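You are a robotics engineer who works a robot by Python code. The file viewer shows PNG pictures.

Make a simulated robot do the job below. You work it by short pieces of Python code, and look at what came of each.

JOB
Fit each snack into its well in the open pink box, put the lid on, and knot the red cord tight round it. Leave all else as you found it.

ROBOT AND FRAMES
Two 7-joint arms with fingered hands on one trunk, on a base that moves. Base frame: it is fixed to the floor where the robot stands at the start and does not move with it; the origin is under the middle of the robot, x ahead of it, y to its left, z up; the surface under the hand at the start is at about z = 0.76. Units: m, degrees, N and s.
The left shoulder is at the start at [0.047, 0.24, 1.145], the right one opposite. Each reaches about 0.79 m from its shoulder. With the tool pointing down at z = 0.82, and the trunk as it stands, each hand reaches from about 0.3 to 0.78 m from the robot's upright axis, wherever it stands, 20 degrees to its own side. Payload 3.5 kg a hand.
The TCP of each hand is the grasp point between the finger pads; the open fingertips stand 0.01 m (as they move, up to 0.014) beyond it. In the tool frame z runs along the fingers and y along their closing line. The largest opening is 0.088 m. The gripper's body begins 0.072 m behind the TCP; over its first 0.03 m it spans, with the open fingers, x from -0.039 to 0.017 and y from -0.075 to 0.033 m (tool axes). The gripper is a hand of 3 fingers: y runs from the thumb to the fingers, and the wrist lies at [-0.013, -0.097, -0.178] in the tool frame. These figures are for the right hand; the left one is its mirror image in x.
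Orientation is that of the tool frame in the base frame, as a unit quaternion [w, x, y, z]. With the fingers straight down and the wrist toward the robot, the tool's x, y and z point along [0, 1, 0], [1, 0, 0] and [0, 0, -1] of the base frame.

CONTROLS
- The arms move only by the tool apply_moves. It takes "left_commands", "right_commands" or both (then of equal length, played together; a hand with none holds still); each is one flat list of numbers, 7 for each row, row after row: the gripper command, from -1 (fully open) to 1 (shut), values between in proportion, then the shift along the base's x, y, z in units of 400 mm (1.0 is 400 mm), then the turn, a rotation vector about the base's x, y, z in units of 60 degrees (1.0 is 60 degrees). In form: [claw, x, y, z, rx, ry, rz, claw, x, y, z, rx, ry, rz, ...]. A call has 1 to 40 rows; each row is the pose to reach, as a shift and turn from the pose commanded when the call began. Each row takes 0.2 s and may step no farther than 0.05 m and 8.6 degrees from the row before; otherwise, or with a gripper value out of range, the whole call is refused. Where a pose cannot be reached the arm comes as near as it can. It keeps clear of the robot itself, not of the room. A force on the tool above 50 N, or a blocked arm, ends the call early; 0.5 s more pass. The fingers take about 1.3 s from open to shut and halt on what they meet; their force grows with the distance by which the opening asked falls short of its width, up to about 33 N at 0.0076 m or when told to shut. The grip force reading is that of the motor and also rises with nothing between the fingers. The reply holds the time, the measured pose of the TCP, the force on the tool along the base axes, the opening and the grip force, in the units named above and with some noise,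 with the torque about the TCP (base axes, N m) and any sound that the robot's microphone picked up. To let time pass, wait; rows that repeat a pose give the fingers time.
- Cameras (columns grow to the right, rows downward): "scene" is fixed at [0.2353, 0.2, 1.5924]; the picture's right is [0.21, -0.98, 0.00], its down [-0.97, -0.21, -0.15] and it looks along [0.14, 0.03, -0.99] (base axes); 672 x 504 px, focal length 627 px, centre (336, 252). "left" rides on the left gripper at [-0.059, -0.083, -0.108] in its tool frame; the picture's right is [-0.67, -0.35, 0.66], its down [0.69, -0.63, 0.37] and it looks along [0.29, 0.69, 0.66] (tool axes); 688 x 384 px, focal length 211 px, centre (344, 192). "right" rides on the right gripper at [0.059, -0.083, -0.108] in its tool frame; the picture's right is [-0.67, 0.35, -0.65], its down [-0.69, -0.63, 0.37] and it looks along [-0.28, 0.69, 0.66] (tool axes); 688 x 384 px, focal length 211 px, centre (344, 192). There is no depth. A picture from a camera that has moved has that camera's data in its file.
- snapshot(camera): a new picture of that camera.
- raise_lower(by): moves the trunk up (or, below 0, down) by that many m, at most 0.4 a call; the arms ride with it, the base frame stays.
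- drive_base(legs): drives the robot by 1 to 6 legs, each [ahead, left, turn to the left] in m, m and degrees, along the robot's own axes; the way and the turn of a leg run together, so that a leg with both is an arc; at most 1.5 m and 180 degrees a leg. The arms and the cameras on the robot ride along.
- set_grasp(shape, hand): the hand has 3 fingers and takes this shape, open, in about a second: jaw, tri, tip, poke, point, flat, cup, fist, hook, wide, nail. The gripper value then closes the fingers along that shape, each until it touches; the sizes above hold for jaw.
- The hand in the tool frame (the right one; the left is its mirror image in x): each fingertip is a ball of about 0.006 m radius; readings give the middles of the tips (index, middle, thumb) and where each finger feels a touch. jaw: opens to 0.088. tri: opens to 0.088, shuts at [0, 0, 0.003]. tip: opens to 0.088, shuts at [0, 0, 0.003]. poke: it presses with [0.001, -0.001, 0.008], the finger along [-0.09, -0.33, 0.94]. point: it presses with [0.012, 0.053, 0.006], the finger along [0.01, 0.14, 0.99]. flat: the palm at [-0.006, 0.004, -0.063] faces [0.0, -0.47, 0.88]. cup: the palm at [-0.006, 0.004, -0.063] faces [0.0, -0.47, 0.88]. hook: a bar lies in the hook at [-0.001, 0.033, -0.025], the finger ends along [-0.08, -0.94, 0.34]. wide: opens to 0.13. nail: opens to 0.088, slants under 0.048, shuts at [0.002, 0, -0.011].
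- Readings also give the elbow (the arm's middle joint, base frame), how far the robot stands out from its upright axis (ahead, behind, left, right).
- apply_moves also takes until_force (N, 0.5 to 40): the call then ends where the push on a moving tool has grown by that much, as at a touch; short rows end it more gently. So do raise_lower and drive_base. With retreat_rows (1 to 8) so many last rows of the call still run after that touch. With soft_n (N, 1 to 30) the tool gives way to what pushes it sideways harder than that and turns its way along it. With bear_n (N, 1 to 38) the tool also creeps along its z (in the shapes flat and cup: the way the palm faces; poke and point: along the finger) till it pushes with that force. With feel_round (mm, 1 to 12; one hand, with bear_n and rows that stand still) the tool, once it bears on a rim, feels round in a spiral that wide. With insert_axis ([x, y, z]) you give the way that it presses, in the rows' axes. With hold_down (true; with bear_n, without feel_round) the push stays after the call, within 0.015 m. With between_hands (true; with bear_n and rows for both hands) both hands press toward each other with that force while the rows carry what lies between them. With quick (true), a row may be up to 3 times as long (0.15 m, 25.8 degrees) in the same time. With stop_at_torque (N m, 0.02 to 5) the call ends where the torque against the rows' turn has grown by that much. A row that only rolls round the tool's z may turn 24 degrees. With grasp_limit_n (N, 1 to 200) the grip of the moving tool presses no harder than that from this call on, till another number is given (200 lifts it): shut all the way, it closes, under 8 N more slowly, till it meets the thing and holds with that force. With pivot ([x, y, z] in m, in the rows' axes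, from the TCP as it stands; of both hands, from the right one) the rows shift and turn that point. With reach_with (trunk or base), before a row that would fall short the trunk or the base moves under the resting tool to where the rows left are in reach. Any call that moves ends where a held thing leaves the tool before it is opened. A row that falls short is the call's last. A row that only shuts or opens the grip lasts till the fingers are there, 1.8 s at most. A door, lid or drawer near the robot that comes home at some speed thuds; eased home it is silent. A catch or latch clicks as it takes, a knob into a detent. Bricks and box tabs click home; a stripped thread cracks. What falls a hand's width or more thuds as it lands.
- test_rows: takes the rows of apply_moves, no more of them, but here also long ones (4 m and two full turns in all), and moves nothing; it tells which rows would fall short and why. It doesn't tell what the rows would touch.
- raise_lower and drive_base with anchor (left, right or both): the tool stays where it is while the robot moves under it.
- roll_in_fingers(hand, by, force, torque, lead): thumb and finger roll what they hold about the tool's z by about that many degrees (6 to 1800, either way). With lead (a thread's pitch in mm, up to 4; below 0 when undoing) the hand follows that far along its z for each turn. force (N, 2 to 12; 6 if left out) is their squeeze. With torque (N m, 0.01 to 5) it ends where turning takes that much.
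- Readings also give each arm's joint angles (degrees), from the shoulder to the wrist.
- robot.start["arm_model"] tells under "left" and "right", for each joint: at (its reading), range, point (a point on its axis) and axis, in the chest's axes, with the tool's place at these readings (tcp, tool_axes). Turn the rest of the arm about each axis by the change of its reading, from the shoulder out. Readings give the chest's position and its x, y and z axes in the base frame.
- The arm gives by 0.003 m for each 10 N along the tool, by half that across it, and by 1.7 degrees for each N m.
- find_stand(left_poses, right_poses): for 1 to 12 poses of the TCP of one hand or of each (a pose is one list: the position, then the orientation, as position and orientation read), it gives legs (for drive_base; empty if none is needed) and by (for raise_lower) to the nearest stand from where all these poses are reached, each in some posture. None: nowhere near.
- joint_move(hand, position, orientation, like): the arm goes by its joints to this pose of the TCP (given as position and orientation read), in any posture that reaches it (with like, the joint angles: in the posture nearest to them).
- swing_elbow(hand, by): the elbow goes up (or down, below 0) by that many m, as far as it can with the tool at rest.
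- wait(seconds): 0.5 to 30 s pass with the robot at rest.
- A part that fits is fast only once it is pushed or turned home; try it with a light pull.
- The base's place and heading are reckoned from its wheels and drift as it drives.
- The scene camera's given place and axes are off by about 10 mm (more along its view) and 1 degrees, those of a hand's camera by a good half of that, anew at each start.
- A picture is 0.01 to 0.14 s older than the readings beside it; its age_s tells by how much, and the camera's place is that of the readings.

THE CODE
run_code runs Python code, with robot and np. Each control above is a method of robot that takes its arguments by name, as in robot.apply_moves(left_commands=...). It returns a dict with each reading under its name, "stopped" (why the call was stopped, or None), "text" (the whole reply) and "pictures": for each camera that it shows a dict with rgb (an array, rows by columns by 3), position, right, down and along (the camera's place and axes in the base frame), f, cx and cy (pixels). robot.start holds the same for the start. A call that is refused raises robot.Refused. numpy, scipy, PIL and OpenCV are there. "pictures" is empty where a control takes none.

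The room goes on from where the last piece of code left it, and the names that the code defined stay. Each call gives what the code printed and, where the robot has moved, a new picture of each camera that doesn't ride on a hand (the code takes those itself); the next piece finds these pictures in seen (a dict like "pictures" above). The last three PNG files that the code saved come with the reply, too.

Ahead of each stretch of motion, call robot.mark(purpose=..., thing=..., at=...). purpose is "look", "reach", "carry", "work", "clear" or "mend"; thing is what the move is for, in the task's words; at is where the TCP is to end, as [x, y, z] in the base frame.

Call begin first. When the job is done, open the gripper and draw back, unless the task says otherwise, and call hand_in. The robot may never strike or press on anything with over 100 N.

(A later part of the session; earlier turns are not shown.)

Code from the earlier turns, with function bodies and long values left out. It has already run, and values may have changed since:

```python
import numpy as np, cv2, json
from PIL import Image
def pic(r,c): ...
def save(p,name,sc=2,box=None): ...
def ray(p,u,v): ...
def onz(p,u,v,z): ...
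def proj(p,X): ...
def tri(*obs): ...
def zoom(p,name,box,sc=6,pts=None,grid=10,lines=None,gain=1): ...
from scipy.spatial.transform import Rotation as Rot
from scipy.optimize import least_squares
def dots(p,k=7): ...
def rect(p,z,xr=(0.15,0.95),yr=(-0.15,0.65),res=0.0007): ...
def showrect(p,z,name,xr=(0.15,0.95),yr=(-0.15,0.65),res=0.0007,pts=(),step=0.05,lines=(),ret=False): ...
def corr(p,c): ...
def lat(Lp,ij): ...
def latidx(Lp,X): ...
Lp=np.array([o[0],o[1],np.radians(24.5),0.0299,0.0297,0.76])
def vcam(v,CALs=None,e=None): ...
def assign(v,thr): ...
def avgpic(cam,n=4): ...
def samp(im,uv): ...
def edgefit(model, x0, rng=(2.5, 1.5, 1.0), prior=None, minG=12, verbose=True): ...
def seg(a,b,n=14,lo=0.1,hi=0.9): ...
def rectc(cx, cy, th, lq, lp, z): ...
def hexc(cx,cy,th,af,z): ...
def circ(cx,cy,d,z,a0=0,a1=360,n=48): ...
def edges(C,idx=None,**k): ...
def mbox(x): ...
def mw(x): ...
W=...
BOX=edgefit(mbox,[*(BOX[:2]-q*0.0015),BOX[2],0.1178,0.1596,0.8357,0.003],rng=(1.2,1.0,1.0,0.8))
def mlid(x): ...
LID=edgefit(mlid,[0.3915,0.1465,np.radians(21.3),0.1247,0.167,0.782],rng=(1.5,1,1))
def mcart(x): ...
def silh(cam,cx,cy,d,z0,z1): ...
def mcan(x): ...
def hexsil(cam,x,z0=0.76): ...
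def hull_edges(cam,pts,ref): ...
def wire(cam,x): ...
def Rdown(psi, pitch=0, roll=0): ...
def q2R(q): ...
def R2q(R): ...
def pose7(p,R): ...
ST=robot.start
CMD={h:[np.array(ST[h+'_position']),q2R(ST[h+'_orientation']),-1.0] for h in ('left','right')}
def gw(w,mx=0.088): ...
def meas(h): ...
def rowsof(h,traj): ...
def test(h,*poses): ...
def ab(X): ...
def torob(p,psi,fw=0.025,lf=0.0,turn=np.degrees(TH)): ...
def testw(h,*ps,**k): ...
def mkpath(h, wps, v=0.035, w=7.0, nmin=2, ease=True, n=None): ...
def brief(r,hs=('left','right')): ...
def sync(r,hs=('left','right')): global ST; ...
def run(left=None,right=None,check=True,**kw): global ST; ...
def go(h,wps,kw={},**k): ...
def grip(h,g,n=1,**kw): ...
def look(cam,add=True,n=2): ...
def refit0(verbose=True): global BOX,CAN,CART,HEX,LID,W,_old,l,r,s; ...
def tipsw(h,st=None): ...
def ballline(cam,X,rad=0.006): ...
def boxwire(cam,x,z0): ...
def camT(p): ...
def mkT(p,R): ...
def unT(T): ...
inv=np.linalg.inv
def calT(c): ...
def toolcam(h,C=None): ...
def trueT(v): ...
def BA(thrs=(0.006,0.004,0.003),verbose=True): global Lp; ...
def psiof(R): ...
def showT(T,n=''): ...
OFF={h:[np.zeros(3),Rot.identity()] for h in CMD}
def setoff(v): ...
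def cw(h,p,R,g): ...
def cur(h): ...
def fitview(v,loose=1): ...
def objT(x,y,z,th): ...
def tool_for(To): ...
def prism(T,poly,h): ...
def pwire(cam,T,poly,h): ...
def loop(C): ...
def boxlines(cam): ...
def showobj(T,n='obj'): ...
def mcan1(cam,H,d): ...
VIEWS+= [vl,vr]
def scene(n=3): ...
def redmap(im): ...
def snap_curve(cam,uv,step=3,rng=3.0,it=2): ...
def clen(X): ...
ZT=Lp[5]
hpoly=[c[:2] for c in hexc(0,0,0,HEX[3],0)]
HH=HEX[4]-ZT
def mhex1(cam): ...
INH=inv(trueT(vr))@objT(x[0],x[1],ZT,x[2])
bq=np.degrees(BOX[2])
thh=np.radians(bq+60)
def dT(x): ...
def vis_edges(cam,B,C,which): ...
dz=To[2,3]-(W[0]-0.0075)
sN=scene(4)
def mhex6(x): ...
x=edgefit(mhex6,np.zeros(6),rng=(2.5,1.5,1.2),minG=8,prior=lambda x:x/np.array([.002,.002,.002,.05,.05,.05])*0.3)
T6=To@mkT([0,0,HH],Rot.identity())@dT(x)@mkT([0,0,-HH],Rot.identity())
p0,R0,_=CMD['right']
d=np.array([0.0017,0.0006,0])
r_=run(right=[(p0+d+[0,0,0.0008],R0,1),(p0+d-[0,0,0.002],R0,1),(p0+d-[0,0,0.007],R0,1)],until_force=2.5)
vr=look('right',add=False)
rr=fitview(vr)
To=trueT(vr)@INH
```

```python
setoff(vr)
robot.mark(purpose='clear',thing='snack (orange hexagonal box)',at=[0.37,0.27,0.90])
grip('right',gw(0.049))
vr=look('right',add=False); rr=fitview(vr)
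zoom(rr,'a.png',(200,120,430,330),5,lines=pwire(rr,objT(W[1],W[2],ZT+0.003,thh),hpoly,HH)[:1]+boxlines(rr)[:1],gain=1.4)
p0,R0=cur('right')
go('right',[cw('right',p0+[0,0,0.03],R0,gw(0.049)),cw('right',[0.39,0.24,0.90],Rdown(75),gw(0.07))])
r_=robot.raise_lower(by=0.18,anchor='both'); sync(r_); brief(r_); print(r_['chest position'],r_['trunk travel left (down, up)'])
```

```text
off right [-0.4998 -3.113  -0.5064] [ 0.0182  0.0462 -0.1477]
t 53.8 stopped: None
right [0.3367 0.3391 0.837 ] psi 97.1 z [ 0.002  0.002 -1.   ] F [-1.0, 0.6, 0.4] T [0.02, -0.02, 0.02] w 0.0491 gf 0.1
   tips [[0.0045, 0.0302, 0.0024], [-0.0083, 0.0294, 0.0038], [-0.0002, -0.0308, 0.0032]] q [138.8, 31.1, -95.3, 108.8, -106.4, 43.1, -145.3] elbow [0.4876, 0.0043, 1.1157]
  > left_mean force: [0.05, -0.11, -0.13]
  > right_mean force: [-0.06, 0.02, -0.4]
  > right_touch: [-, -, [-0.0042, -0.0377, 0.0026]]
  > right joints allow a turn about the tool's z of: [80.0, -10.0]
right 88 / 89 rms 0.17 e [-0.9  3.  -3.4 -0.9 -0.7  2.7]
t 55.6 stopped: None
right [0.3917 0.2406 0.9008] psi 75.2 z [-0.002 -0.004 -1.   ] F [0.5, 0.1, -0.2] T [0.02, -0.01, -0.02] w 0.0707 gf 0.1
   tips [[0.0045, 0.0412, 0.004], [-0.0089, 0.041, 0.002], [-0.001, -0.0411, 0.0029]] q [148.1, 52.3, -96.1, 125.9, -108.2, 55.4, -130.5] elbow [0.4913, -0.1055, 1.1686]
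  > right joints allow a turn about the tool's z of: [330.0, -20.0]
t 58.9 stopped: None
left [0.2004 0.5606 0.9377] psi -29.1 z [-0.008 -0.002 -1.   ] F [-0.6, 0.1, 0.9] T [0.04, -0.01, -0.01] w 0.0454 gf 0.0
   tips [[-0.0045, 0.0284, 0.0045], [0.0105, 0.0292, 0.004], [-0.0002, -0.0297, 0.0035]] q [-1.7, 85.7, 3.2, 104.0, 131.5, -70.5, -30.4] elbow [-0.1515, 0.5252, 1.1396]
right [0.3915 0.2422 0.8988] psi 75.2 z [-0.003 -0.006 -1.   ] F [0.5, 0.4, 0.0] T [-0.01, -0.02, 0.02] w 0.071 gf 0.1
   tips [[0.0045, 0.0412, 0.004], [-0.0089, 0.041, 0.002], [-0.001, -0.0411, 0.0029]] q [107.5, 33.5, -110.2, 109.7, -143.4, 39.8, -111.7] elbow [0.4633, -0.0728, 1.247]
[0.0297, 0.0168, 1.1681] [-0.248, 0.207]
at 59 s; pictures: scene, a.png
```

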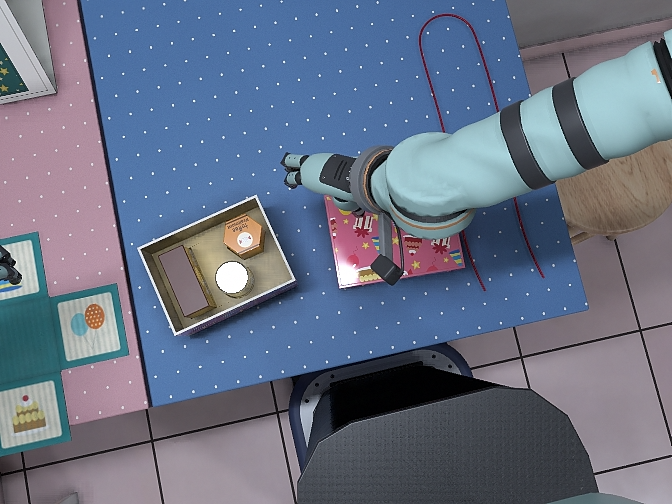

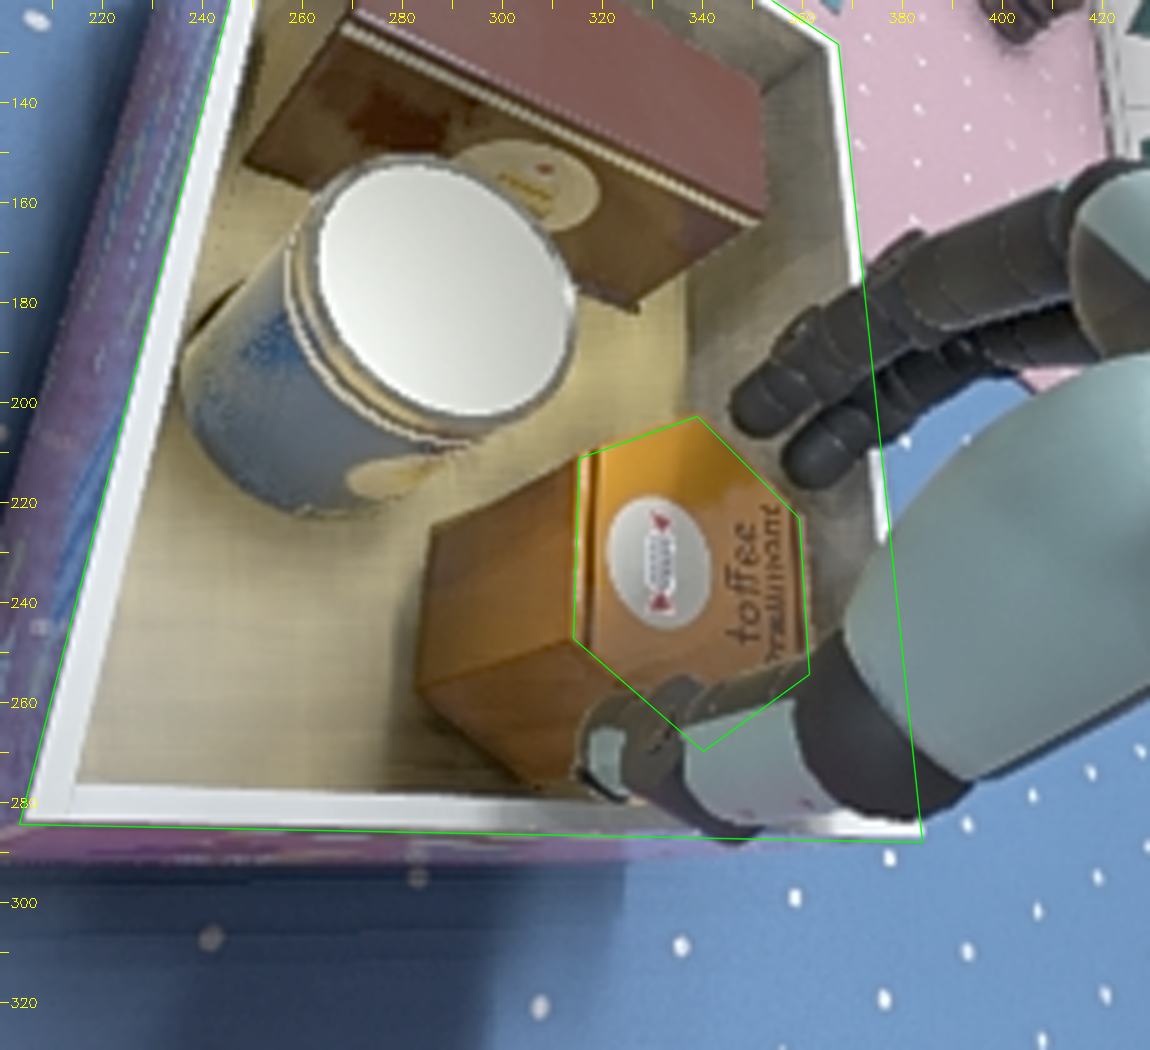

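```python
VIEWS.append(vr)
robot.mark(purpose='reach',thing='lid',at=[LID[0],LID[1],0.765])
r_=robot.set_grasp(shape='wide',hand='right'); sync(r_,('right',)); CMD['right'][2]=-1; brief(r_,('right',))
OFF['right']=[np.array([0.0005,-0.001,-0.001]),Rot.identity()]
Rl=Rdown(np.degrees(LID[2]))
go('right',[cw('right',[LID[0],LID[1]+0.015,0.84],Rdown(32),-1),cw('right',[LID[0],LID[1],0.797],Rl,-1)])
vr=look('right'); rr=fitview(vr); showT(trueT(vr),'true'); print(LID)
vl=look('left'); ll=fitview(vl)
def tipsT(v,h=None):
    T=trueT(v); return np.array(ST[v['cam']+'_fingertips'])@T[:3,:3].T+T[:3,3]
zoom(rr,'a.png',(130,100,480,384),3,lines=boxwire(rr,LID,ZT)+[ballline(rr,X) for X in tipsT(vr)],gain=1.4)
zoom(ll,'b.png',(340,0,500,90),8,lines=[ballline(ll,X) for X in tipsT(vr)],gain=1.4)
```

```text
t 59.8 stopped: None
right [0.3921 0.242  0.8989] psi 75.2 z [-0.003 -0.006 -1.   ] F [-0.2, 0.1, -0.7] T [0.0, -0.02, 0.01] w 0.1277 gf 0.1
   tips [[0.0054, 0.0698, -0.0124], [-0.0091, 0.0689, -0.0103], [-0.0002, -0.0702, -0.0125]] q [107.6, 33.6, -110.2, 109.7, -143.3, 39.9, -111.7] elbow [0.4633, -0.0728, 1.247]
t 62.4 stopped: None
right [0.3867 0.1486 0.7976] psi 21.3 z [ 0.007 -0.005 -1.   ] F [-0.2, -0.8, 0.3] T [-0.02, 0.0, 0.01] w 0.1287 gf 0.0
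   tips [[0.0054, 0.0698, -0.0124], [-0.009, 0.0711, -0.011], [0.0002, -0.0696, -0.013]] q [104.2, 18.4, -125.5, 115.7, -164.4, 81.6, -55.9] elbow [0.4385, -0.0109, 1.2026]
  > right joints allow a turn about the tool's z of: [290.0, 0.0]
right 94 / 95 rms 0.12 e [ 0.7  1.1 -0.9 -2.4 -0.7  1.5]
true [0.3875 0.1478 0.7993] psi 21.28 z [ 0.0071 -0.0022 -1.    ]
[0.3905 0.1483 0.3779 0.126  0.1679 0.7825]
left 72 / 75 rms 0.11 e [-0.3  0.2  0.9  0.3 -0.4  1. ]
at 62 s; pictures: scene, a.png, b.png
```

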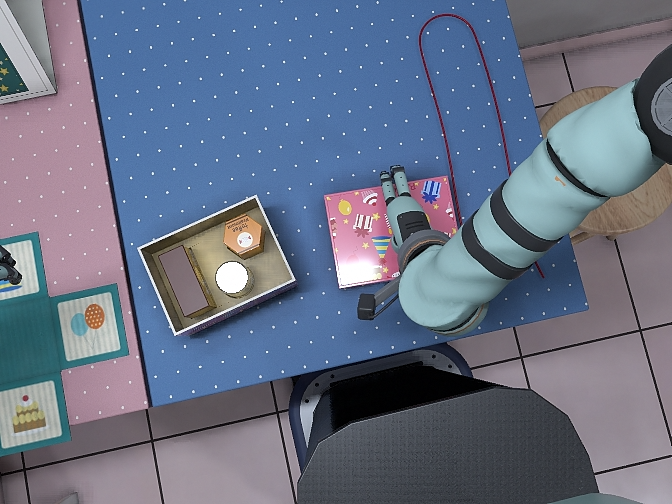

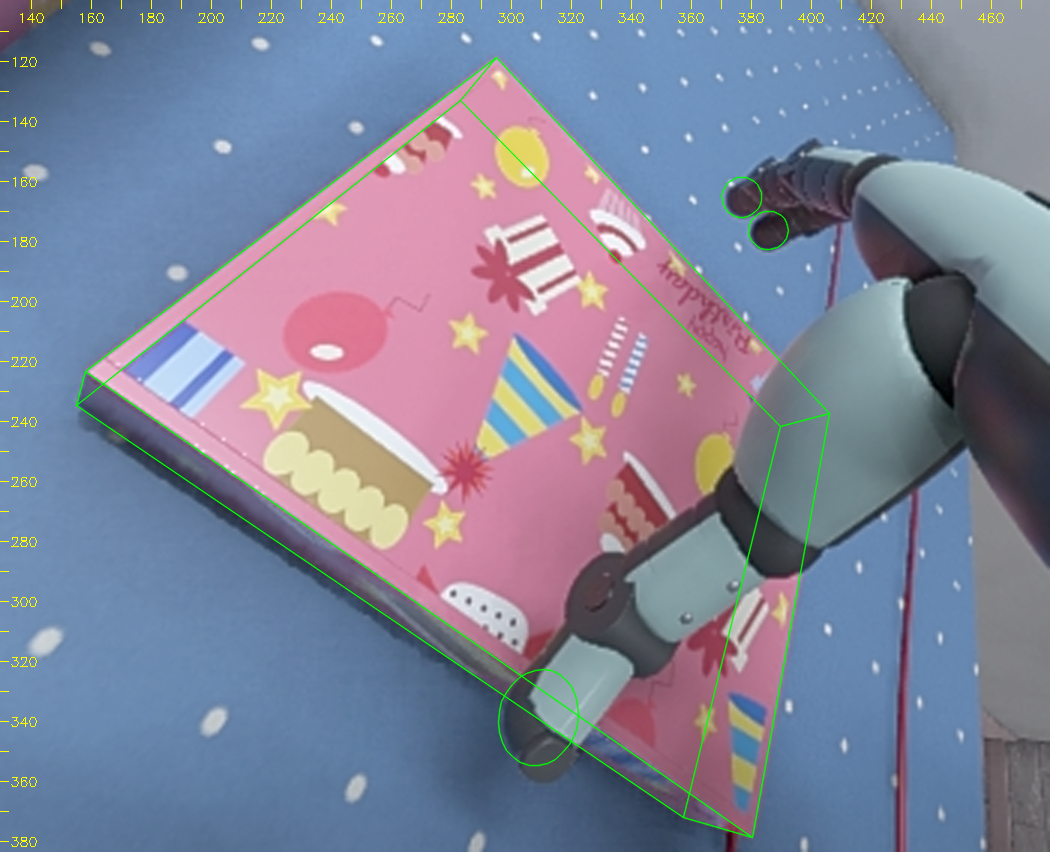

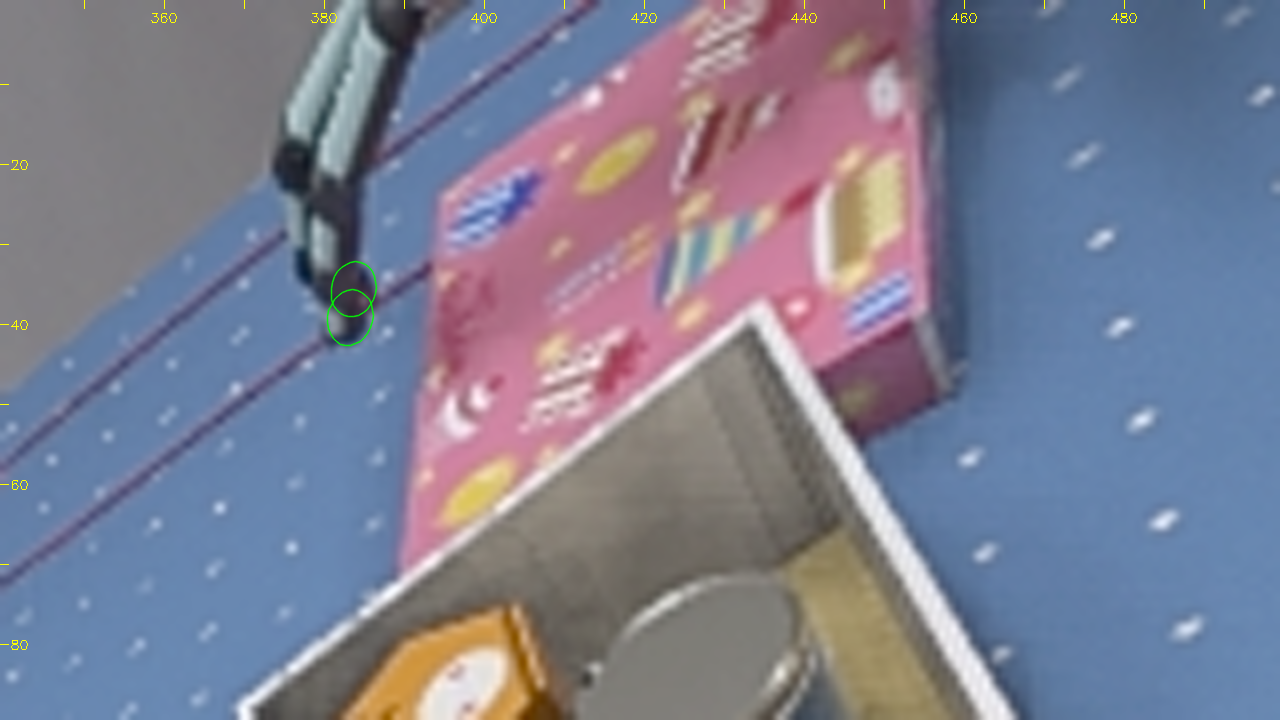

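```python
tc=toolcam('right')
def onplane(cam,u,v,n,d):
    o,e=ray(cam,u,v); n=np.array(n,float); return o+e*(d-o@n)/(e@n)
for nm,uv,xx in (('IP side',(331,298),0.006),('IP mid',(334,305),0.0),('tip end',(311,350),0),('tip ball',(309,340),0),('MCP',(385,275),0.0)): print(nm,onplane(tc,*uv,[1,0,0],xx))
AM=robot.start['arm_model']
def fk(h,q,full=False):
    m=AM[h]; T=np.eye(4); pts=[]; axs=[]
    for i in range(7):
        a=np.array(m['axis'][i]);a=a/np.linalg.norm(a); p=np.array(m['point'][i]); pts.append(T[:3,:3]@p+T[:3,3]); axs.append(T[:3,:3]@a)
        R=Rot.from_rotvec(a*np.radians(q[i]-m['at'][i])).as_matrix(); M=np.eye(4);M[:3,:3]=R;M[:3,3]=p-R@p; T=T@M
    E=np.eye(4);E[:3,:3]=Rot.from_matrix(np.array(m['tool_axes']).T).as_matrix();E[:3,3]=m['tcp']
    return (T@E,np.array(pts),np.array(axs)) if full else T@E
def chestT(): return mkT(ST['chest position'],Rot.from_matrix(np.array(ST['chest axes']).T))
for h in ('left','right'): showT(chestT()@fk(h,ST[h+'_joint angles']),h); print(ST[h+'_position'])
def ik(h,p,R,q0,CT=None):
    CT=chestT() if CT is None else CT; Tg=inv(CT)@mkT(p,R); rg=np.array(AM[h]['range']); q0=np.clip(q0,rg[:,0]+.1,rg[:,1]-.1)
    def res(q):
        T=fk(h,q); return np.r_[(T[:3,3]-Tg[:3,3])*1000,np.degrees(Rot.from_matrix(T[:3,:3]@Tg[:3,:3].T).as_rotvec())*3,(q-q0)*0.003]
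    so=least_squares(res,q0,bounds=(rg[:,0],rg[:,1]),max_nfev=60); _,P_,_=fk(h,so.x,True)
    return so.x,np.linalg.norm(so.fun[:6]),(CT@np.r_[P_[3],1])[:3],np.minimum(so.x-rg[:,0],rg[:,1]-so.x).min()
def options(h,p,R,n=30,seed=0):
    rg=np.array(AM[h]['range']); rs=np.random.RandomState(seed); out=[]
    for i in range(n):
        q,e,el,mg=ik(h,p,R,rs.uniform(rg[:,0],rg[:,1]))
        if e<2: out.append((el[2],q,el,mg))
    for z,q,el,mg in sorted(out,key=lambda a:a[0]): print(q.round(0),'elbow',el.round(2),'margin %.0f'%mg)
print('pick');options('right',[LID[0],LID[1],0.762],Rl,16);print('place');options('right',[BOX[0],BOX[1],0.83],Rdown(bq),16)
```

```text
IP side [ 0.006  -0.0545 -0.026 ]
IP mid [ 0.     -0.0544 -0.0216]
tip end [ 0.     -0.0737 -0.0178]
tip ball [ 0.     -0.0702 -0.0132]
MCP [ 0.     -0.0416 -0.0492]
left [0.1992 0.5575 0.9404] psi -29.20 z [-0.0059  0.0017 -1.    ]
[0.2005, 0.5606, 0.9377]
right [0.3864 0.1462 0.8   ] psi 21.39 z [ 0.0076  0.0019 -1.    ]
[0.3867, 0.1486, 0.7976]
pick
[  14.    6.  -42.  109.  128.  104. -164.] elbow [ 0.23 -0.17  0.87] margin 8
[  3. -10. -30. 108.  -3. -92.  57.] elbow [ 0.14 -0.12  0.87] margin 13
[  20.   12.  -48.  109.   21. -108.   92.] elbow [ 0.27 -0.18  0.88] margin 35
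[  22.   13.  -49.  109.   22. -108.   94.] elbow [ 0.28 -0.18  0.88] margin 35
[  22.   14.  -50.  109.  133.  109. -154.] elbow [ 0.28 -0.18  0.88] margin 18
[ -4. -22. -24. 108. -12. -83.  42.] elbow [ 0.09 -0.09  0.89] margin 1
[  57.   30.  -85.  110.   49. -107.  137.] elbow [ 0.43 -0.15  1.  ] margin 34
[  82.   26. -111.  110.   56.  -94.  156.] elbow [ 0.46 -0.08  1.1 ] margin 16
[ 103.   13. -131.  109. -164.   75.  -49.] elbow [0.43 0.01 1.18] margin 0
[ 103.   13. -131.  109. -164.   75.  -49.] elbow [0.43 0.01 1.18] margin 0
[ 103.   13. -131.  109. -164.   75.  -49.] elbow [0.43 0.01 1.18] margin 0
[ 103.   13. -131.  109. -164.   75.  -49.] elbow [0.43 0.01 1.18] margin 0
[ 116.   -3. -145.  109.   56.  -58. -172.] elbow [0.36 0.07 1.22] margin 0
place
[  37.  -23.  -47.   76.   13. -104.   82.] elbow [0.22 0.01 0.94] margin 0
[  39.  -21.  -49.   76.  130.  105. -162.] elbow [0.23 0.01 0.94] margin 2
[  42.  -20.  -51.   76.   20. -106.   88.] elbow [0.24 0.01 0.94] margin 3
[  45.  -18.  -53.   76.   24. -107.   91.] elbow [0.26 0.01 0.95] margin 5
[  49.  -15.  -57.   77.  141.  108. -152.] elbow [0.28 0.01 0.96] margin 8
[  71.   -6.  -76.   77.   54. -103.  118.] elbow [0.35 0.03 1.03] margin 17
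[  90.   -4.  -94.   77. -164.   89. -104.] elbow [0.36 0.06 1.11] margin 0
[  90.   -4.  -94.   77. -164.   89. -104.] elbow [0.36 0.06 1.11] margin 0
[  97.   -5. -101.   77. -154.   82.  -95.] elbow [0.36 0.07 1.14] margin 10
[ 107.   -8. -110.   77. -141.   71.  -85.] elbow [0.34 0.09 1.18] margin 15
[ 121.  -14. -122.   77. -123.   55.  -72.] elbow [0.29 0.11 1.22] margin 9
at 62 s; pictures: none, as the robot has not moved
```

```python
TH=Lp[2]; THd=np.degrees(TH)
def xy(a,b,z): return np.array([a*np.cos(TH)-b*np.sin(TH),a*np.sin(TH)+b*np.cos(TH),z])
def Rt(psi,pitch=0,roll=0): return Rdown(psi+THd,pitch,roll)
setoff(vl)
robot.mark(purpose='look',thing='lid',at=list(xy(0.42,0.35,0.90)))
go('left',[cw('left',xy(0.42,0.35,0.90),Rt(-90,10),gw(0.046))])
vl=look('left',n=4); ll=fitview(vl)
c=proj(ll,trueT(vr)[:3,3]); print(c)
b=(int(c[0])-60,max(0,int(c[1])-65),int(c[0])+60,int(c[1])+35)
zoom(ll,'a.png',b,10,lines=[ballline(ll,X) for X in tipsT(vr)],gain=1.5)
save(ll,'b.png')
```

```text
off left [ 0.9855 -1.9144  1.4065] [ 0.0661 -0.0649 -0.3585]
t 64.4 stopped: None
left [0.2361 0.4957 0.8985] psi -65.1 z [ 0.073 -0.155 -0.985] F [0.6, 0.5, 0.1] T [-0.01, -0.01, -0.02] w 0.0454 gf 0.0
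   tips [[-0.0045, 0.0284, 0.0045], [0.0105, 0.0292, 0.004], [-0.0002, -0.0297, 0.0035]] q [19.6, 70.0, -13.6, 94.3, 145.7, -96.1, -51.1] elbow [-0.0837, 0.5287, 1.0668]
  > left joints allow a turn about the tool's z of: [50.0, -160.0]
left 80 / 82 rms 0.18 e [-0.4  0.2 -0.   0.6 -0.9  1.9]
[340.1906 131.2844]
at 64 s; pictures: scene, a.png, b.png
```

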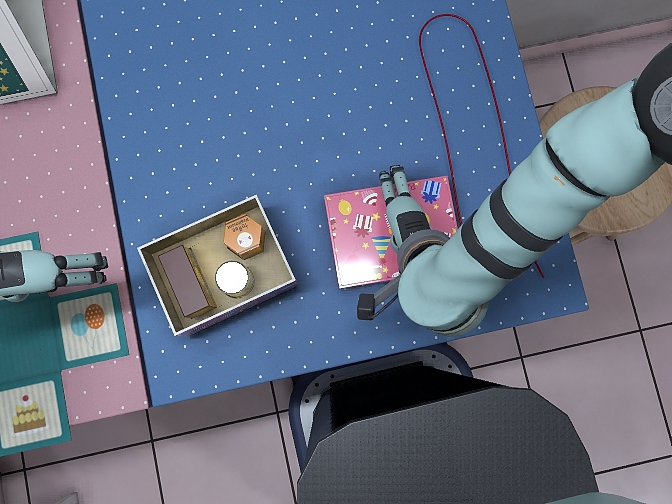

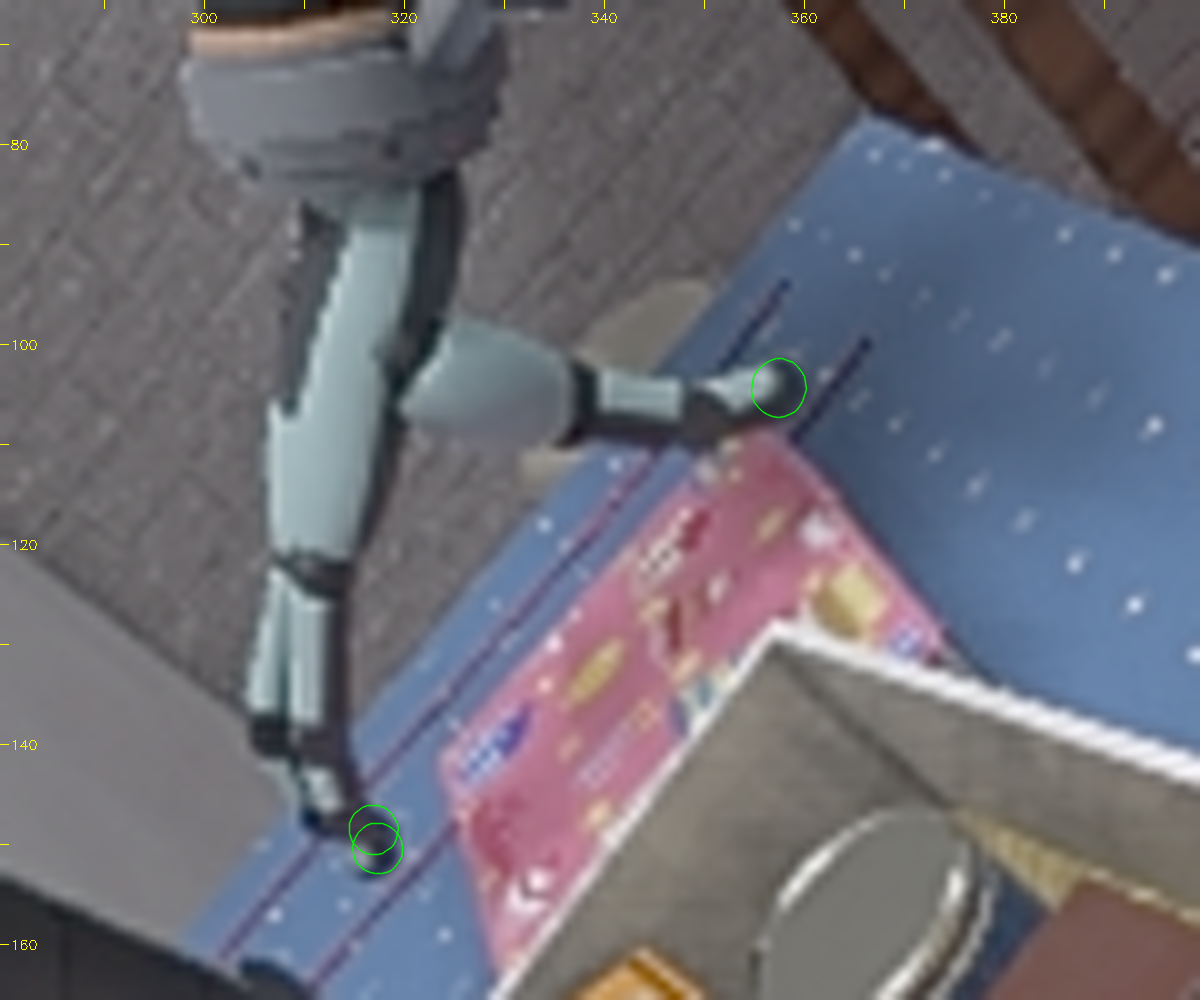

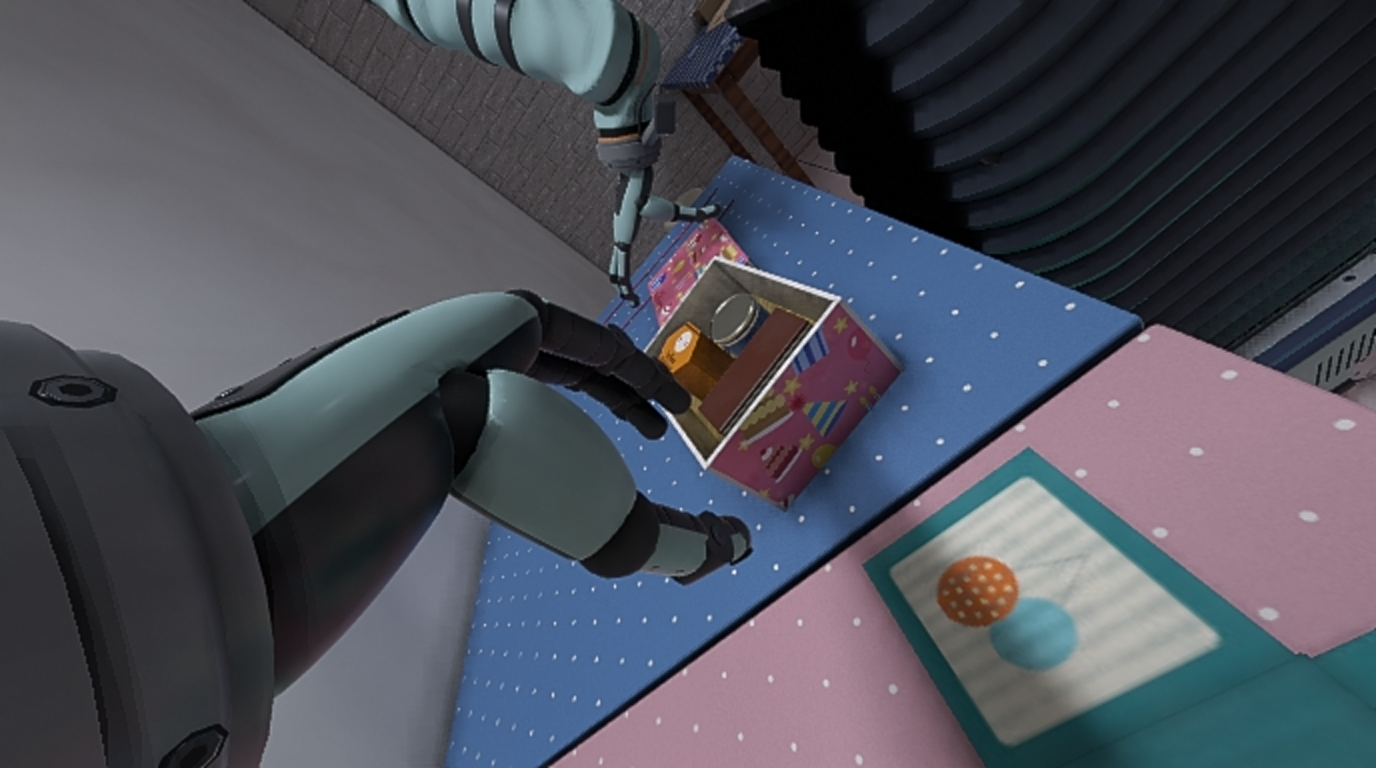

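```python
def planeview(cam,T,name,ur,vr_,res=0.0002,axes=(1,2),off=0.0,lines=(),gain=1.5):
    us=np.arange(*ur,res); vs=np.arange(*vr_,res); U,V=np.meshgrid(us,vs); P_=np.full(U.shape+(3,),off); P_[...,axes[0]]=U; P_[...,axes[1]]=V
    uv=proj(cam,P_@T[:3,:3].T+T[:3,3]).astype(np.float32)
    im=cv2.remap(np.asarray(cam['rgb']).astype(np.uint8),uv[...,0],uv[...,1],cv2.INTER_CUBIC); im=np.clip(255*(im/255.)**(1/gain),0,255).astype(np.uint8).copy()
    f=lambda u,v:(int((u-ur[0])/res),int((v-vr_[0])/res))
    for u in np.arange(np.ceil(ur[0]/.02)*.02,ur[1],.02): cv2.putText(im,'%.2f'%u,(f(u,0)[0]-14,22),0,.4,(255,255,0),1); cv2.line(im,(f(u,0)[0],0),(f(u,0)[0],8),(255,255,0))
    for v in np.arange(np.ceil(vr_[0]/.02)*.02,vr_[1],.02): cv2.putText(im,'%.2f'%v,(10,f(0,v)[1]+4),0,.4,(255,255,0),1); cv2.line(im,(0,f(0,v)[1]),(8,f(0,v)[1]),(255,255,0))
    for ln in lines: cv2.polylines(im,[np.array([f(*q) for q in ln],np.int32)],False,(0,255,0),1)
    Image.fromarray(im).save(name)
planeview(ll,trueT(vr),'a.png',(-0.11,0.11),(-0.14,0.04),lines=[[(-.063,0),(-.063,-.023),(.063,-.023),(.063,0)]])
```

```text
at 64 s; pictures: a.png
```

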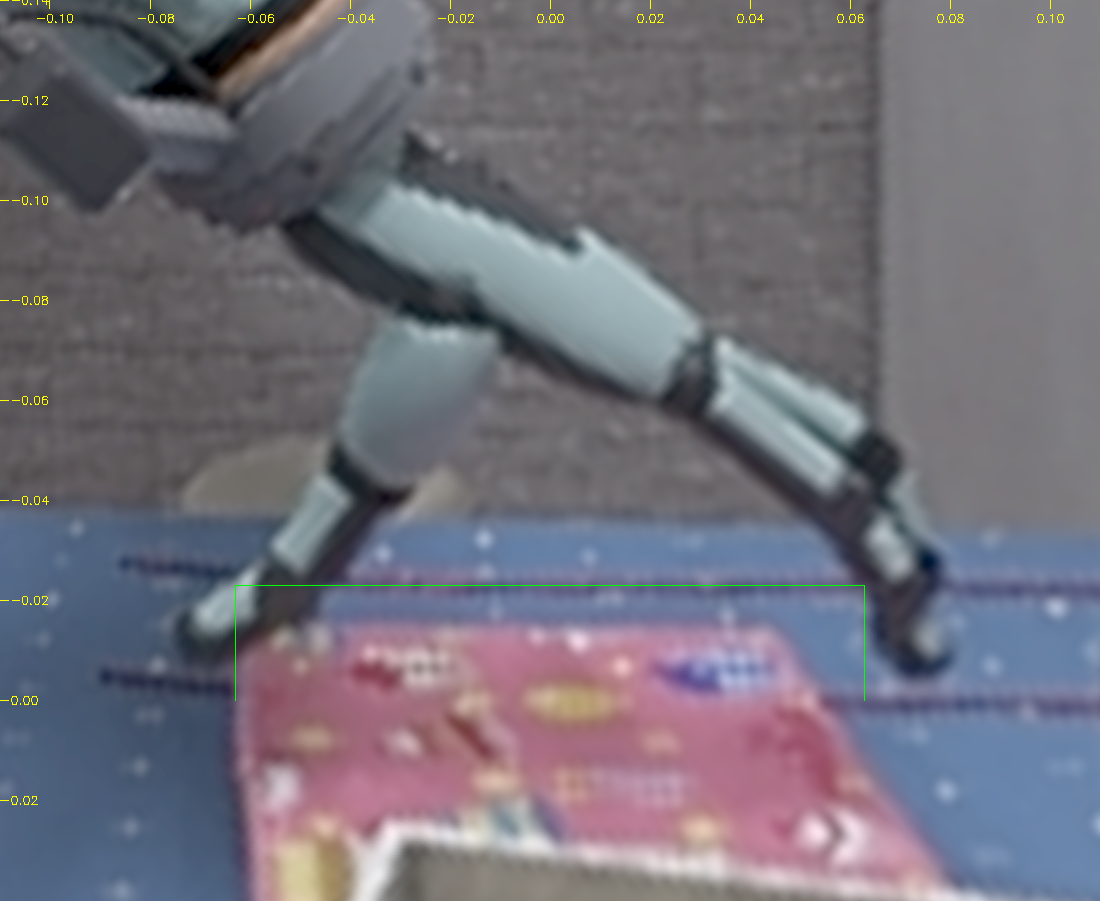

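```python
BA(thrs=(0.003,),verbose=False); refit0(); ZT=Lp[5]; TH=Lp[2]; THd=np.degrees(TH); bq=np.degrees(BOX[2])
sN=scene()
def mrim(cams):
    def m(x):
        C=rectc(x[0],x[1],x[2],BOX[3],BOX[4],BOX[5]); Ci=rectc(x[0],x[1],x[2],BOX[3]-2*BOX[6],BOX[4]-2*BOX[6],BOX[5])
        return [(c,e) for c,idx in cams for e in edges(C,idx)+edges(Ci,idx)]
    return m
x=edgefit(mrim([(sN,[0,1,2,3])]),BOX[:3],rng=(1.2,1,.8)); print('box now',x,BOX[:3]); BOXN=x.copy()
def side_pose(h,To,half,zc,gap,roll,tips):
    # object frame: x=q axis (away), y=left. Hand beside the wall, index and thumb equally far from it
    sg=1 if h=='left' else -1; tips=np.array(tips)
    R=Rdown(0,0,-sg*roll); t=R.apply(tips); dv=t[0]-t[2]; R=Rot.from_rotvec([0,0,-np.arctan2(dv[1],dv[0])])*R; t=R.apply(tips)
    mid=(t[0]+t[2])/2; p=np.array([0,sg*(half+0.0055+gap),zc])-mid
    return unT(To@mkT(p,R))
TL=[[-0.005,0.041,0.003],[0.0095,0.041,0.003],[0,-0.041,0.003]]; TR=[[0.0048,0.041,0.003],[-0.009,0.041,0.003],[0,-0.041,0.003]]
Tl0=objT(LID[0],LID[1],ZT,LID[2]); HL=LID[5]-ZT
def both(To,gap=0,zc=0.0145,half=None): 
    half=LID[4]/2 if half is None else half
    return side_pose('left',To,half,zc,gap,12,TL),side_pose('right',To,half,zc,gap,15,TR)
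def test2(seq):
    a={h+'_commands':rowsof(h,[(q[i][0],q[i][1],CMD[h][2]) for q in seq]) for i,h in enumerate(('left','right'))}
    print(robot.test_rows(**a)['text'])
up=lambda T,z:mkT([0,0,z],Rot.identity())@T
Tb=objT(BOXN[0],BOXN[1],BOX[5]+0.003-HL,BOXN[2])
test2([both(up(Tl0,0.09),0.01),both(Tl0,0.005),both(up(Tl0,0.09)),both(up(Tb,0.035)),both(Tb)])
for q in both(Tl0,0.005)+both(Tb): print(ab(q[0]),q[0][2],psiof(q[1])-THd)
```

```text
BOX [0.2925 0.3573 0.6462 0.118  0.1599 0.8366 0.0031]
W [0.7852 0.336  0.3362 0.6466 0.0476 0.2803 0.3354 0.0441 0.2655 0.3933 0.6438 0.0862 0.0365]
LID [0.3891 0.149  0.3778 0.126  0.1679 0.7835]
CART [0.5339 0.1872 0.4255 0.0327 0.0832 0.8258]
CAN [0.6572 0.271  0.0407 0.8265]
HEX [0.8088 0.2049 0.3267 0.0438 0.8269]
n 112 med 0.01 rms 0.07
box now [0.2924 0.3573 0.6485] [0.2925 0.3573 0.6462]
right hand would fall short: row 1, 2, 3, 4 (row 1: the arm would meet the robot's body; short by 0.091 m and 12.0 degrees; another posture of the arm reaches the last pose; with reach_with the robot looks for a place from which the rows are in reach)
left fingertips at the last pose, as now bent (base frame): [[0.262, 0.445, 0.832], [0.253, 0.456, 0.829], [0.214, 0.411, 0.832]]
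right fingertips at the last pose, as now bent (base frame): [[0.405, 0.324, 0.848], [0.413, 0.313, 0.843], [0.291, 0.242, 0.847]]
[0.4207 0.0707] 0.7775715920070767 0.4280441398406687
[ 0.4106 -0.1241] 0.7774335402025409 -6.221385123574656
[0.3944 0.2932] 0.8336167648058891 15.939044887334582
[0.4346 0.1126] 0.8334787130013532 9.289615623919254
at 64 s; pictures: scene
```

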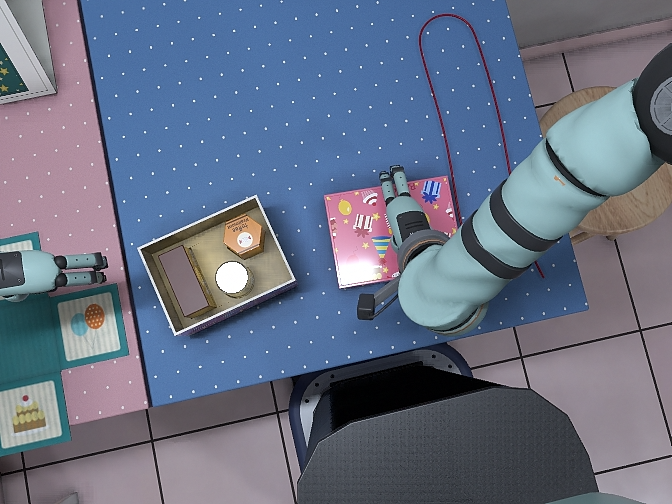

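```python
for nm,T in (('pick',Tl0),('place',Tb)):
    for i,h in enumerate(('left','right')):
        print(nm,h); options(h,*both(T)[i],n=22,seed=1)
```

```text
pick left
[   6.    5.  -28.  117.  147.   90. -172.] elbow [-0.03  0.27  0.86] margin 0
[ -1.  -9. -20. 116. 144.  87. 172.] elbow [-0.03  0.19  0.87] margin 0
[ -2. -12. -18. 116.  14. -86.  40.] elbow [-0.02  0.18  0.87] margin 11
[ -4. -21. -14. 116. 142.  84. 161.] elbow [-0.01  0.13  0.89] margin 2
[ -5. -23. -12. 116. 142.  83. 158.] elbow [-0.01  0.12  0.89] margin 0
[ 20.  26. -46. 117.  29. -91.  90.] elbow [0.   0.38 0.9 ] margin 27
[ 23.  29. -49. 118.  30. -91.  94.] elbow [0.01 0.4  0.91] margin 26
[ 25.  30. -51. 118.  31. -91.  97.] elbow [0.02 0.41 0.91] margin 26
[ 27.  32. -54. 118.  32. -91. 100.] elbow [0.02 0.42 0.92] margin 26
[ 30.  34. -56. 118.  33. -90. 103.] elbow [0.03 0.43 0.93] margin 26
[  44.   41.  -72.  118.  164.   87. -113.] elbow [0.07 0.47 0.98] margin 0
[ 56.  43. -86. 118.  36. -84. 130.] elbow [0.11 0.48 1.03] margin 26
[  84.   38. -116.  118.   36.  -76.  158.] elbow [0.2  0.46 1.13] margin 14
[ 106.   20. -140.  117.   32.  -67. -172.] elbow [0.26 0.36 1.21] margin 0
pick right
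[ -7.  -7. -12. 123. 150.  86. 172.] elbow [ 0.11 -0.17  0.87] margin 0
[ -7.  -9. -11. 123.  19. -85.  39.] elbow [ 0.11 -0.16  0.87] margin 14
[ -9. -23.  -3. 123. 149.  83. 155.] elbow [ 0.08 -0.1   0.89] margin 0
[ 13.  36. -42. 124.  29. -86.  95.] elbow [ 0.29 -0.3   0.92] margin 20
[ 14.  37. -42. 124.  29. -86.  95.] elbow [ 0.29 -0.3   0.92] margin 20
[ 16.  39. -44. 124.  29. -86.  98.] elbow [ 0.31 -0.31  0.92] margin 20
[ 19.  42. -49. 124.  29. -86. 104.] elbow [ 0.33 -0.31  0.94] margin 20
[ 27.  48. -58. 125.  30. -85. 113.] elbow [ 0.36 -0.31  0.97] margin 19
[  77.   50. -116.  125.   28.  -78.  162.] elbow [ 0.48 -0.21  1.12] margin 10
[  97.   36. -139.  124.   26.  -75. -172.] elbow [ 0.48 -0.11  1.19] margin 0
[ 103.   28. -147.  124.  164.   74.  -21.] elbow [ 0.47 -0.06  1.21] margin 0
[ 103.   27. -147.  124.  164.   74.  -21.] elbow [ 0.46 -0.06  1.21] margin 0
place left
[ -1.  -3.  17. 134. 157. 107. 151.] elbow [-0.05  0.23  0.86] margin 7
[  9. -23.  33. 134. 147. 111. 126.] elbow [0.03 0.16 0.88] margin 0
[   9.  -23.   33.  134.   39. -111.   18.] elbow [0.03 0.16 0.88] margin 0
[ -5.  45.  -8. 133.  47. -87.  78.] elbow [-0.15  0.43  0.95] margin 11
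[  5.  71. -29. 134.  42. -73. 102.] elbow [-0.13  0.51  1.05] margin 10
[  9.  74. -33. 134.  41. -71. 106.] elbow [-0.12  0.52  1.07] margin 10
[ 12.  77. -37. 135.  39. -70. 109.] elbow [-0.12  0.53  1.08] margin 9
[ 17.  80. -44. 135.  38. -68. 113.] elbow [-0.11  0.53  1.1 ] margin 9
[101. -23. 147. 134.  14. -97. -65.] elbow [0.27 0.19 1.13] margin 0
[101. -23. 147. 134. 135.  97.  56.] elbow [0.27 0.19 1.13] margin 0
[ 55.  88. -90. 136.  27. -62. 134.] elbow [-0.05  0.55  1.17] margin 8
[  90.   82. -132.  135.   17.  -60.  155.] elbow [0.01 0.55 1.22] margin 9
[  91.   81. -134.  135.  164.   60.  -57.] elbow [0.01 0.55 1.23] margin 0
place right
[  20.  -14.  -36.  101.  138.   96. -172.] elbow [ 0.2  -0.06  0.89] margin 0
[ 14. -23. -30. 100.   8. -92.  54.] elbow [ 0.15 -0.04  0.9 ] margin 0
[ 43.   8. -56. 102.  37. -99. 101.] elbow [ 0.34 -0.09  0.93] margin 31
[ 46.  10. -59. 102.  39. -98. 104.] elbow [ 0.36 -0.09  0.94] margin 33
[ 48.  11. -61. 102.  40. -98. 106.] elbow [ 0.36 -0.09  0.95] margin 34
[ 52.  14. -65. 102.  43. -96. 111.] elbow [ 0.38 -0.09  0.96] margin 37
[ 53.  14. -66. 102.  44. -95. 112.] elbow [ 0.39 -0.09  0.97] margin 37
[ 80.  20. -92. 102.  52. -81. 136.] elbow [ 0.45 -0.05  1.09] margin 36
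[  89.   19. -101.  102.   53.  -74.  143.] elbow [ 0.45 -0.03  1.13] margin 29
[ 100.   15. -111.  102.   53.  -66.  153.] elbow [ 0.43 -0.    1.18] margin 19
[ 104.   14. -115.  102. -162.   63.  -57.] elbow [0.42 0.01 1.2 ] margin 2
[ 109.   11. -120.  102. -160.   58.  -49.] elbow [0.41 0.03 1.22] margin 4
[ 127.   -4. -137.  101.   42.  -41. -172.] elbow [0.32 0.08 1.27] margin 0
[ 127.   -4. -137.  101.   42.  -41. -172.] elbow [0.32 0.08 1.27] margin 0
at 64 s; pictures: none, as the robot has not moved
```

```python
setoff(vr); p0,R0=cur('right')
(pl,Rl_),(pr,Rr_)=both(Tl0,0.005)
robot.mark(purpose='reach',thing='lid',at=list(pr))
go('right',[cw('right',xy(0.44,-0.09,0.92),Rt(10),-1)])
r_=robot.set_grasp(shape='jaw',hand='right'); sync(r_,('right',))
r_=robot.joint_move(hand='right',position=list(pr+[0,-0.005,0.11]),orientation=R2q(Rr_),like=[30,55,-55,125,30,-85,115]); sync(r_,('right',)); brief(r_,('right',))
CMD['right']=[pr+[0,-0.005,0.11],Rr_,-1]
vr=look('right'); rr=fitview(vr); setoff(vr)
test2([both(up(Tl0,0.09),0.01),both(Tl0,0.005),both(up(Tl0,0.09)),both(up(Tb,0.035)),both(Tb)])
```

```text
off right [-1.7648 -0.8522  0.794 ] [-0.1605 -0.4284 -0.3298]
t 66.0 stopped: None
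right [0.4369 0.1006 0.9196] psi 34.8 z [-0.001  0.003 -1.   ] F [-1.2, -0.5, -0.3] T [-0.03, 0.0, 0.0] w 0.1287 gf 0.0
   tips [[0.0054, 0.0698, -0.0124], [-0.009, 0.0711, -0.011], [0.0002, -0.0696, -0.013]] q [122.6, 43.8, -130.2, 132.6, -160.6, 61.4, -66.5] elbow [0.4459, -0.1198, 1.3249]
  > right joints allow a turn about the tool's z of: [300.0, -190.0]
t 70.8 stopped: None
right [0.4238 0.0519 0.8875] psi 18.4 z [-0.083  0.248 -0.965] F [-0.3, -0.1, 0.1] T [-0.01, 0.01, -0.03] w 0.0831 gf 0.0
   tips [[0.0059, 0.0486, 0.0019], [-0.0094, 0.0498, 0.0028], [-0.0001, -0.0499, 0.0015]] q [26.4, 47.0, -39.9, 139.9, 53.4, -107.7, 113.2] elbow [0.3641, -0.3081, 0.9714]
right 181 / 212 rms 0.11 e [-0.2  0.3  0.9  1.7  0.6  2.5]
off right [ 0.0321  0.5542 -0.0291] [ 0.2934 -0.0829 -0.0454]
every row is in reach
left fingertips at the last pose, as now bent (base frame): [[0.262, 0.445, 0.832], [0.253, 0.456, 0.829], [0.214, 0.411, 0.832]]
right fingertips at the last pose, as now bent (base frame): [[0.386, 0.315, 0.833], [0.394, 0.305, 0.828], [0.306, 0.256, 0.832]]
at 71 s; pictures: scene
```

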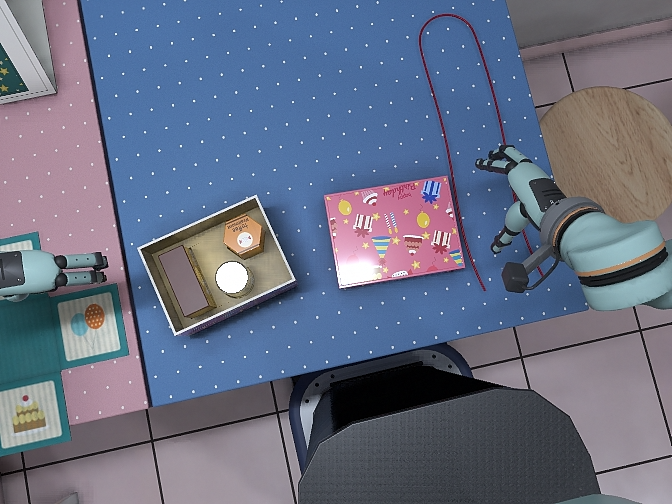

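```python
def go2(lw,rw,kw={},**k):
    a=mkpath('left',lw,**k); b=mkpath('right',rw,**k); n=max(len(a),len(b))
    return run(left=mkpath('left',lw,**{**k,'n':n}),right=mkpath('right',rw,**{**k,'n':n}),**kw)
g70=gw(0.07); OFF['left']=[np.array([-0.001,-0.0015,0.002]),Rot.identity()]
robot.mark(purpose='reach',thing='lid',at=list(pl))
go2([cw('left',xy(0.43,0.20,0.915),Rt(-45,4,-6),gw(0.06)),cw('left',pl+[0.003,-0.006,0.10],Rt(-6,0,-12),g70),cw('left',pl+[0,0,0.028],Rl_,g70)],[cw('right',pr+[0,0,0.028],Rr_,g70)])
vl=look('left'); ll=fitview(vl); vr=look('right'); rr=fitview(vr); setoff(vl); setoff(vr)
def inobj(To,X): return (np.asarray(X)-To[:3,3])@To[:3,:3]
print(inobj(Tl0,tipsT(vl)),inobj(Tl0,tipsT(vr)),LID[4]/2)
save(ll,'a.png');save(rr,'b.png')
```

```text
t 75.2 stopped: None
left [0.3527 0.241  0.8053] psi 24.8 z [ 0.082 -0.185 -0.979] F [-0.2, 0.0, -0.9] T [-0.03, -0.04, -0.02] w 0.0707 gf 0.0
   tips [[-0.0046, 0.0401, 0.0034], [0.0091, 0.0392, 0.0038], [-0.0003, -0.0407, 0.0033]] q [29.0, 34.1, -52.1, 122.4, 37.5, -96.3, 101.4] elbow [0.0269, 0.4307, 0.9313]
right [0.424 0.058 0.806] psi 18.5 z [-0.086  0.24  -0.967] F [-0.6, -0.2, -0.8] T [0.01, 0.02, 0.03] w 0.0687 gf 0.1
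   tips [[0.0049, 0.041, 0.0027], [-0.009, 0.0411, 0.0032], [0.0005, -0.041, 0.0017]] q [20.7, 44.2, -47.1, 129.6, 35.2, -91.5, 105.9] elbow [0.3361, -0.3123, 0.9483]
  > left joints allow a turn about the tool's z of: [70.0, -60.0]
  > right joints allow a turn about the tool's z of: [60.0, -330.0]
left 88 / 88 rms 0.11 e [-0.2  1.5  0.8  0.3 -1.  -0. ]
right 121 / 123 rms 0.13 e [ 0.2 -0.1 -0.7 -1.   0.4  2.1]
off left [-1.2656 -1.2771  2.4845] [ 0.2255  0.196  -0.5262]
off right [-0.9037  0.4665  0.8697] [-0.0396 -0.0687 -0.0055]
[[ 0.04    0.0946  0.0429]
 [ 0.0384  0.1079  0.0398]
 [-0.041   0.0948  0.0423]] [[ 0.0402 -0.0941  0.0442]
 [ 0.0395 -0.1074  0.0402]
 [-0.042  -0.0941  0.0442]] 0.08394194532599003
at 75 s; pictures: scene, a.png, b.png
```

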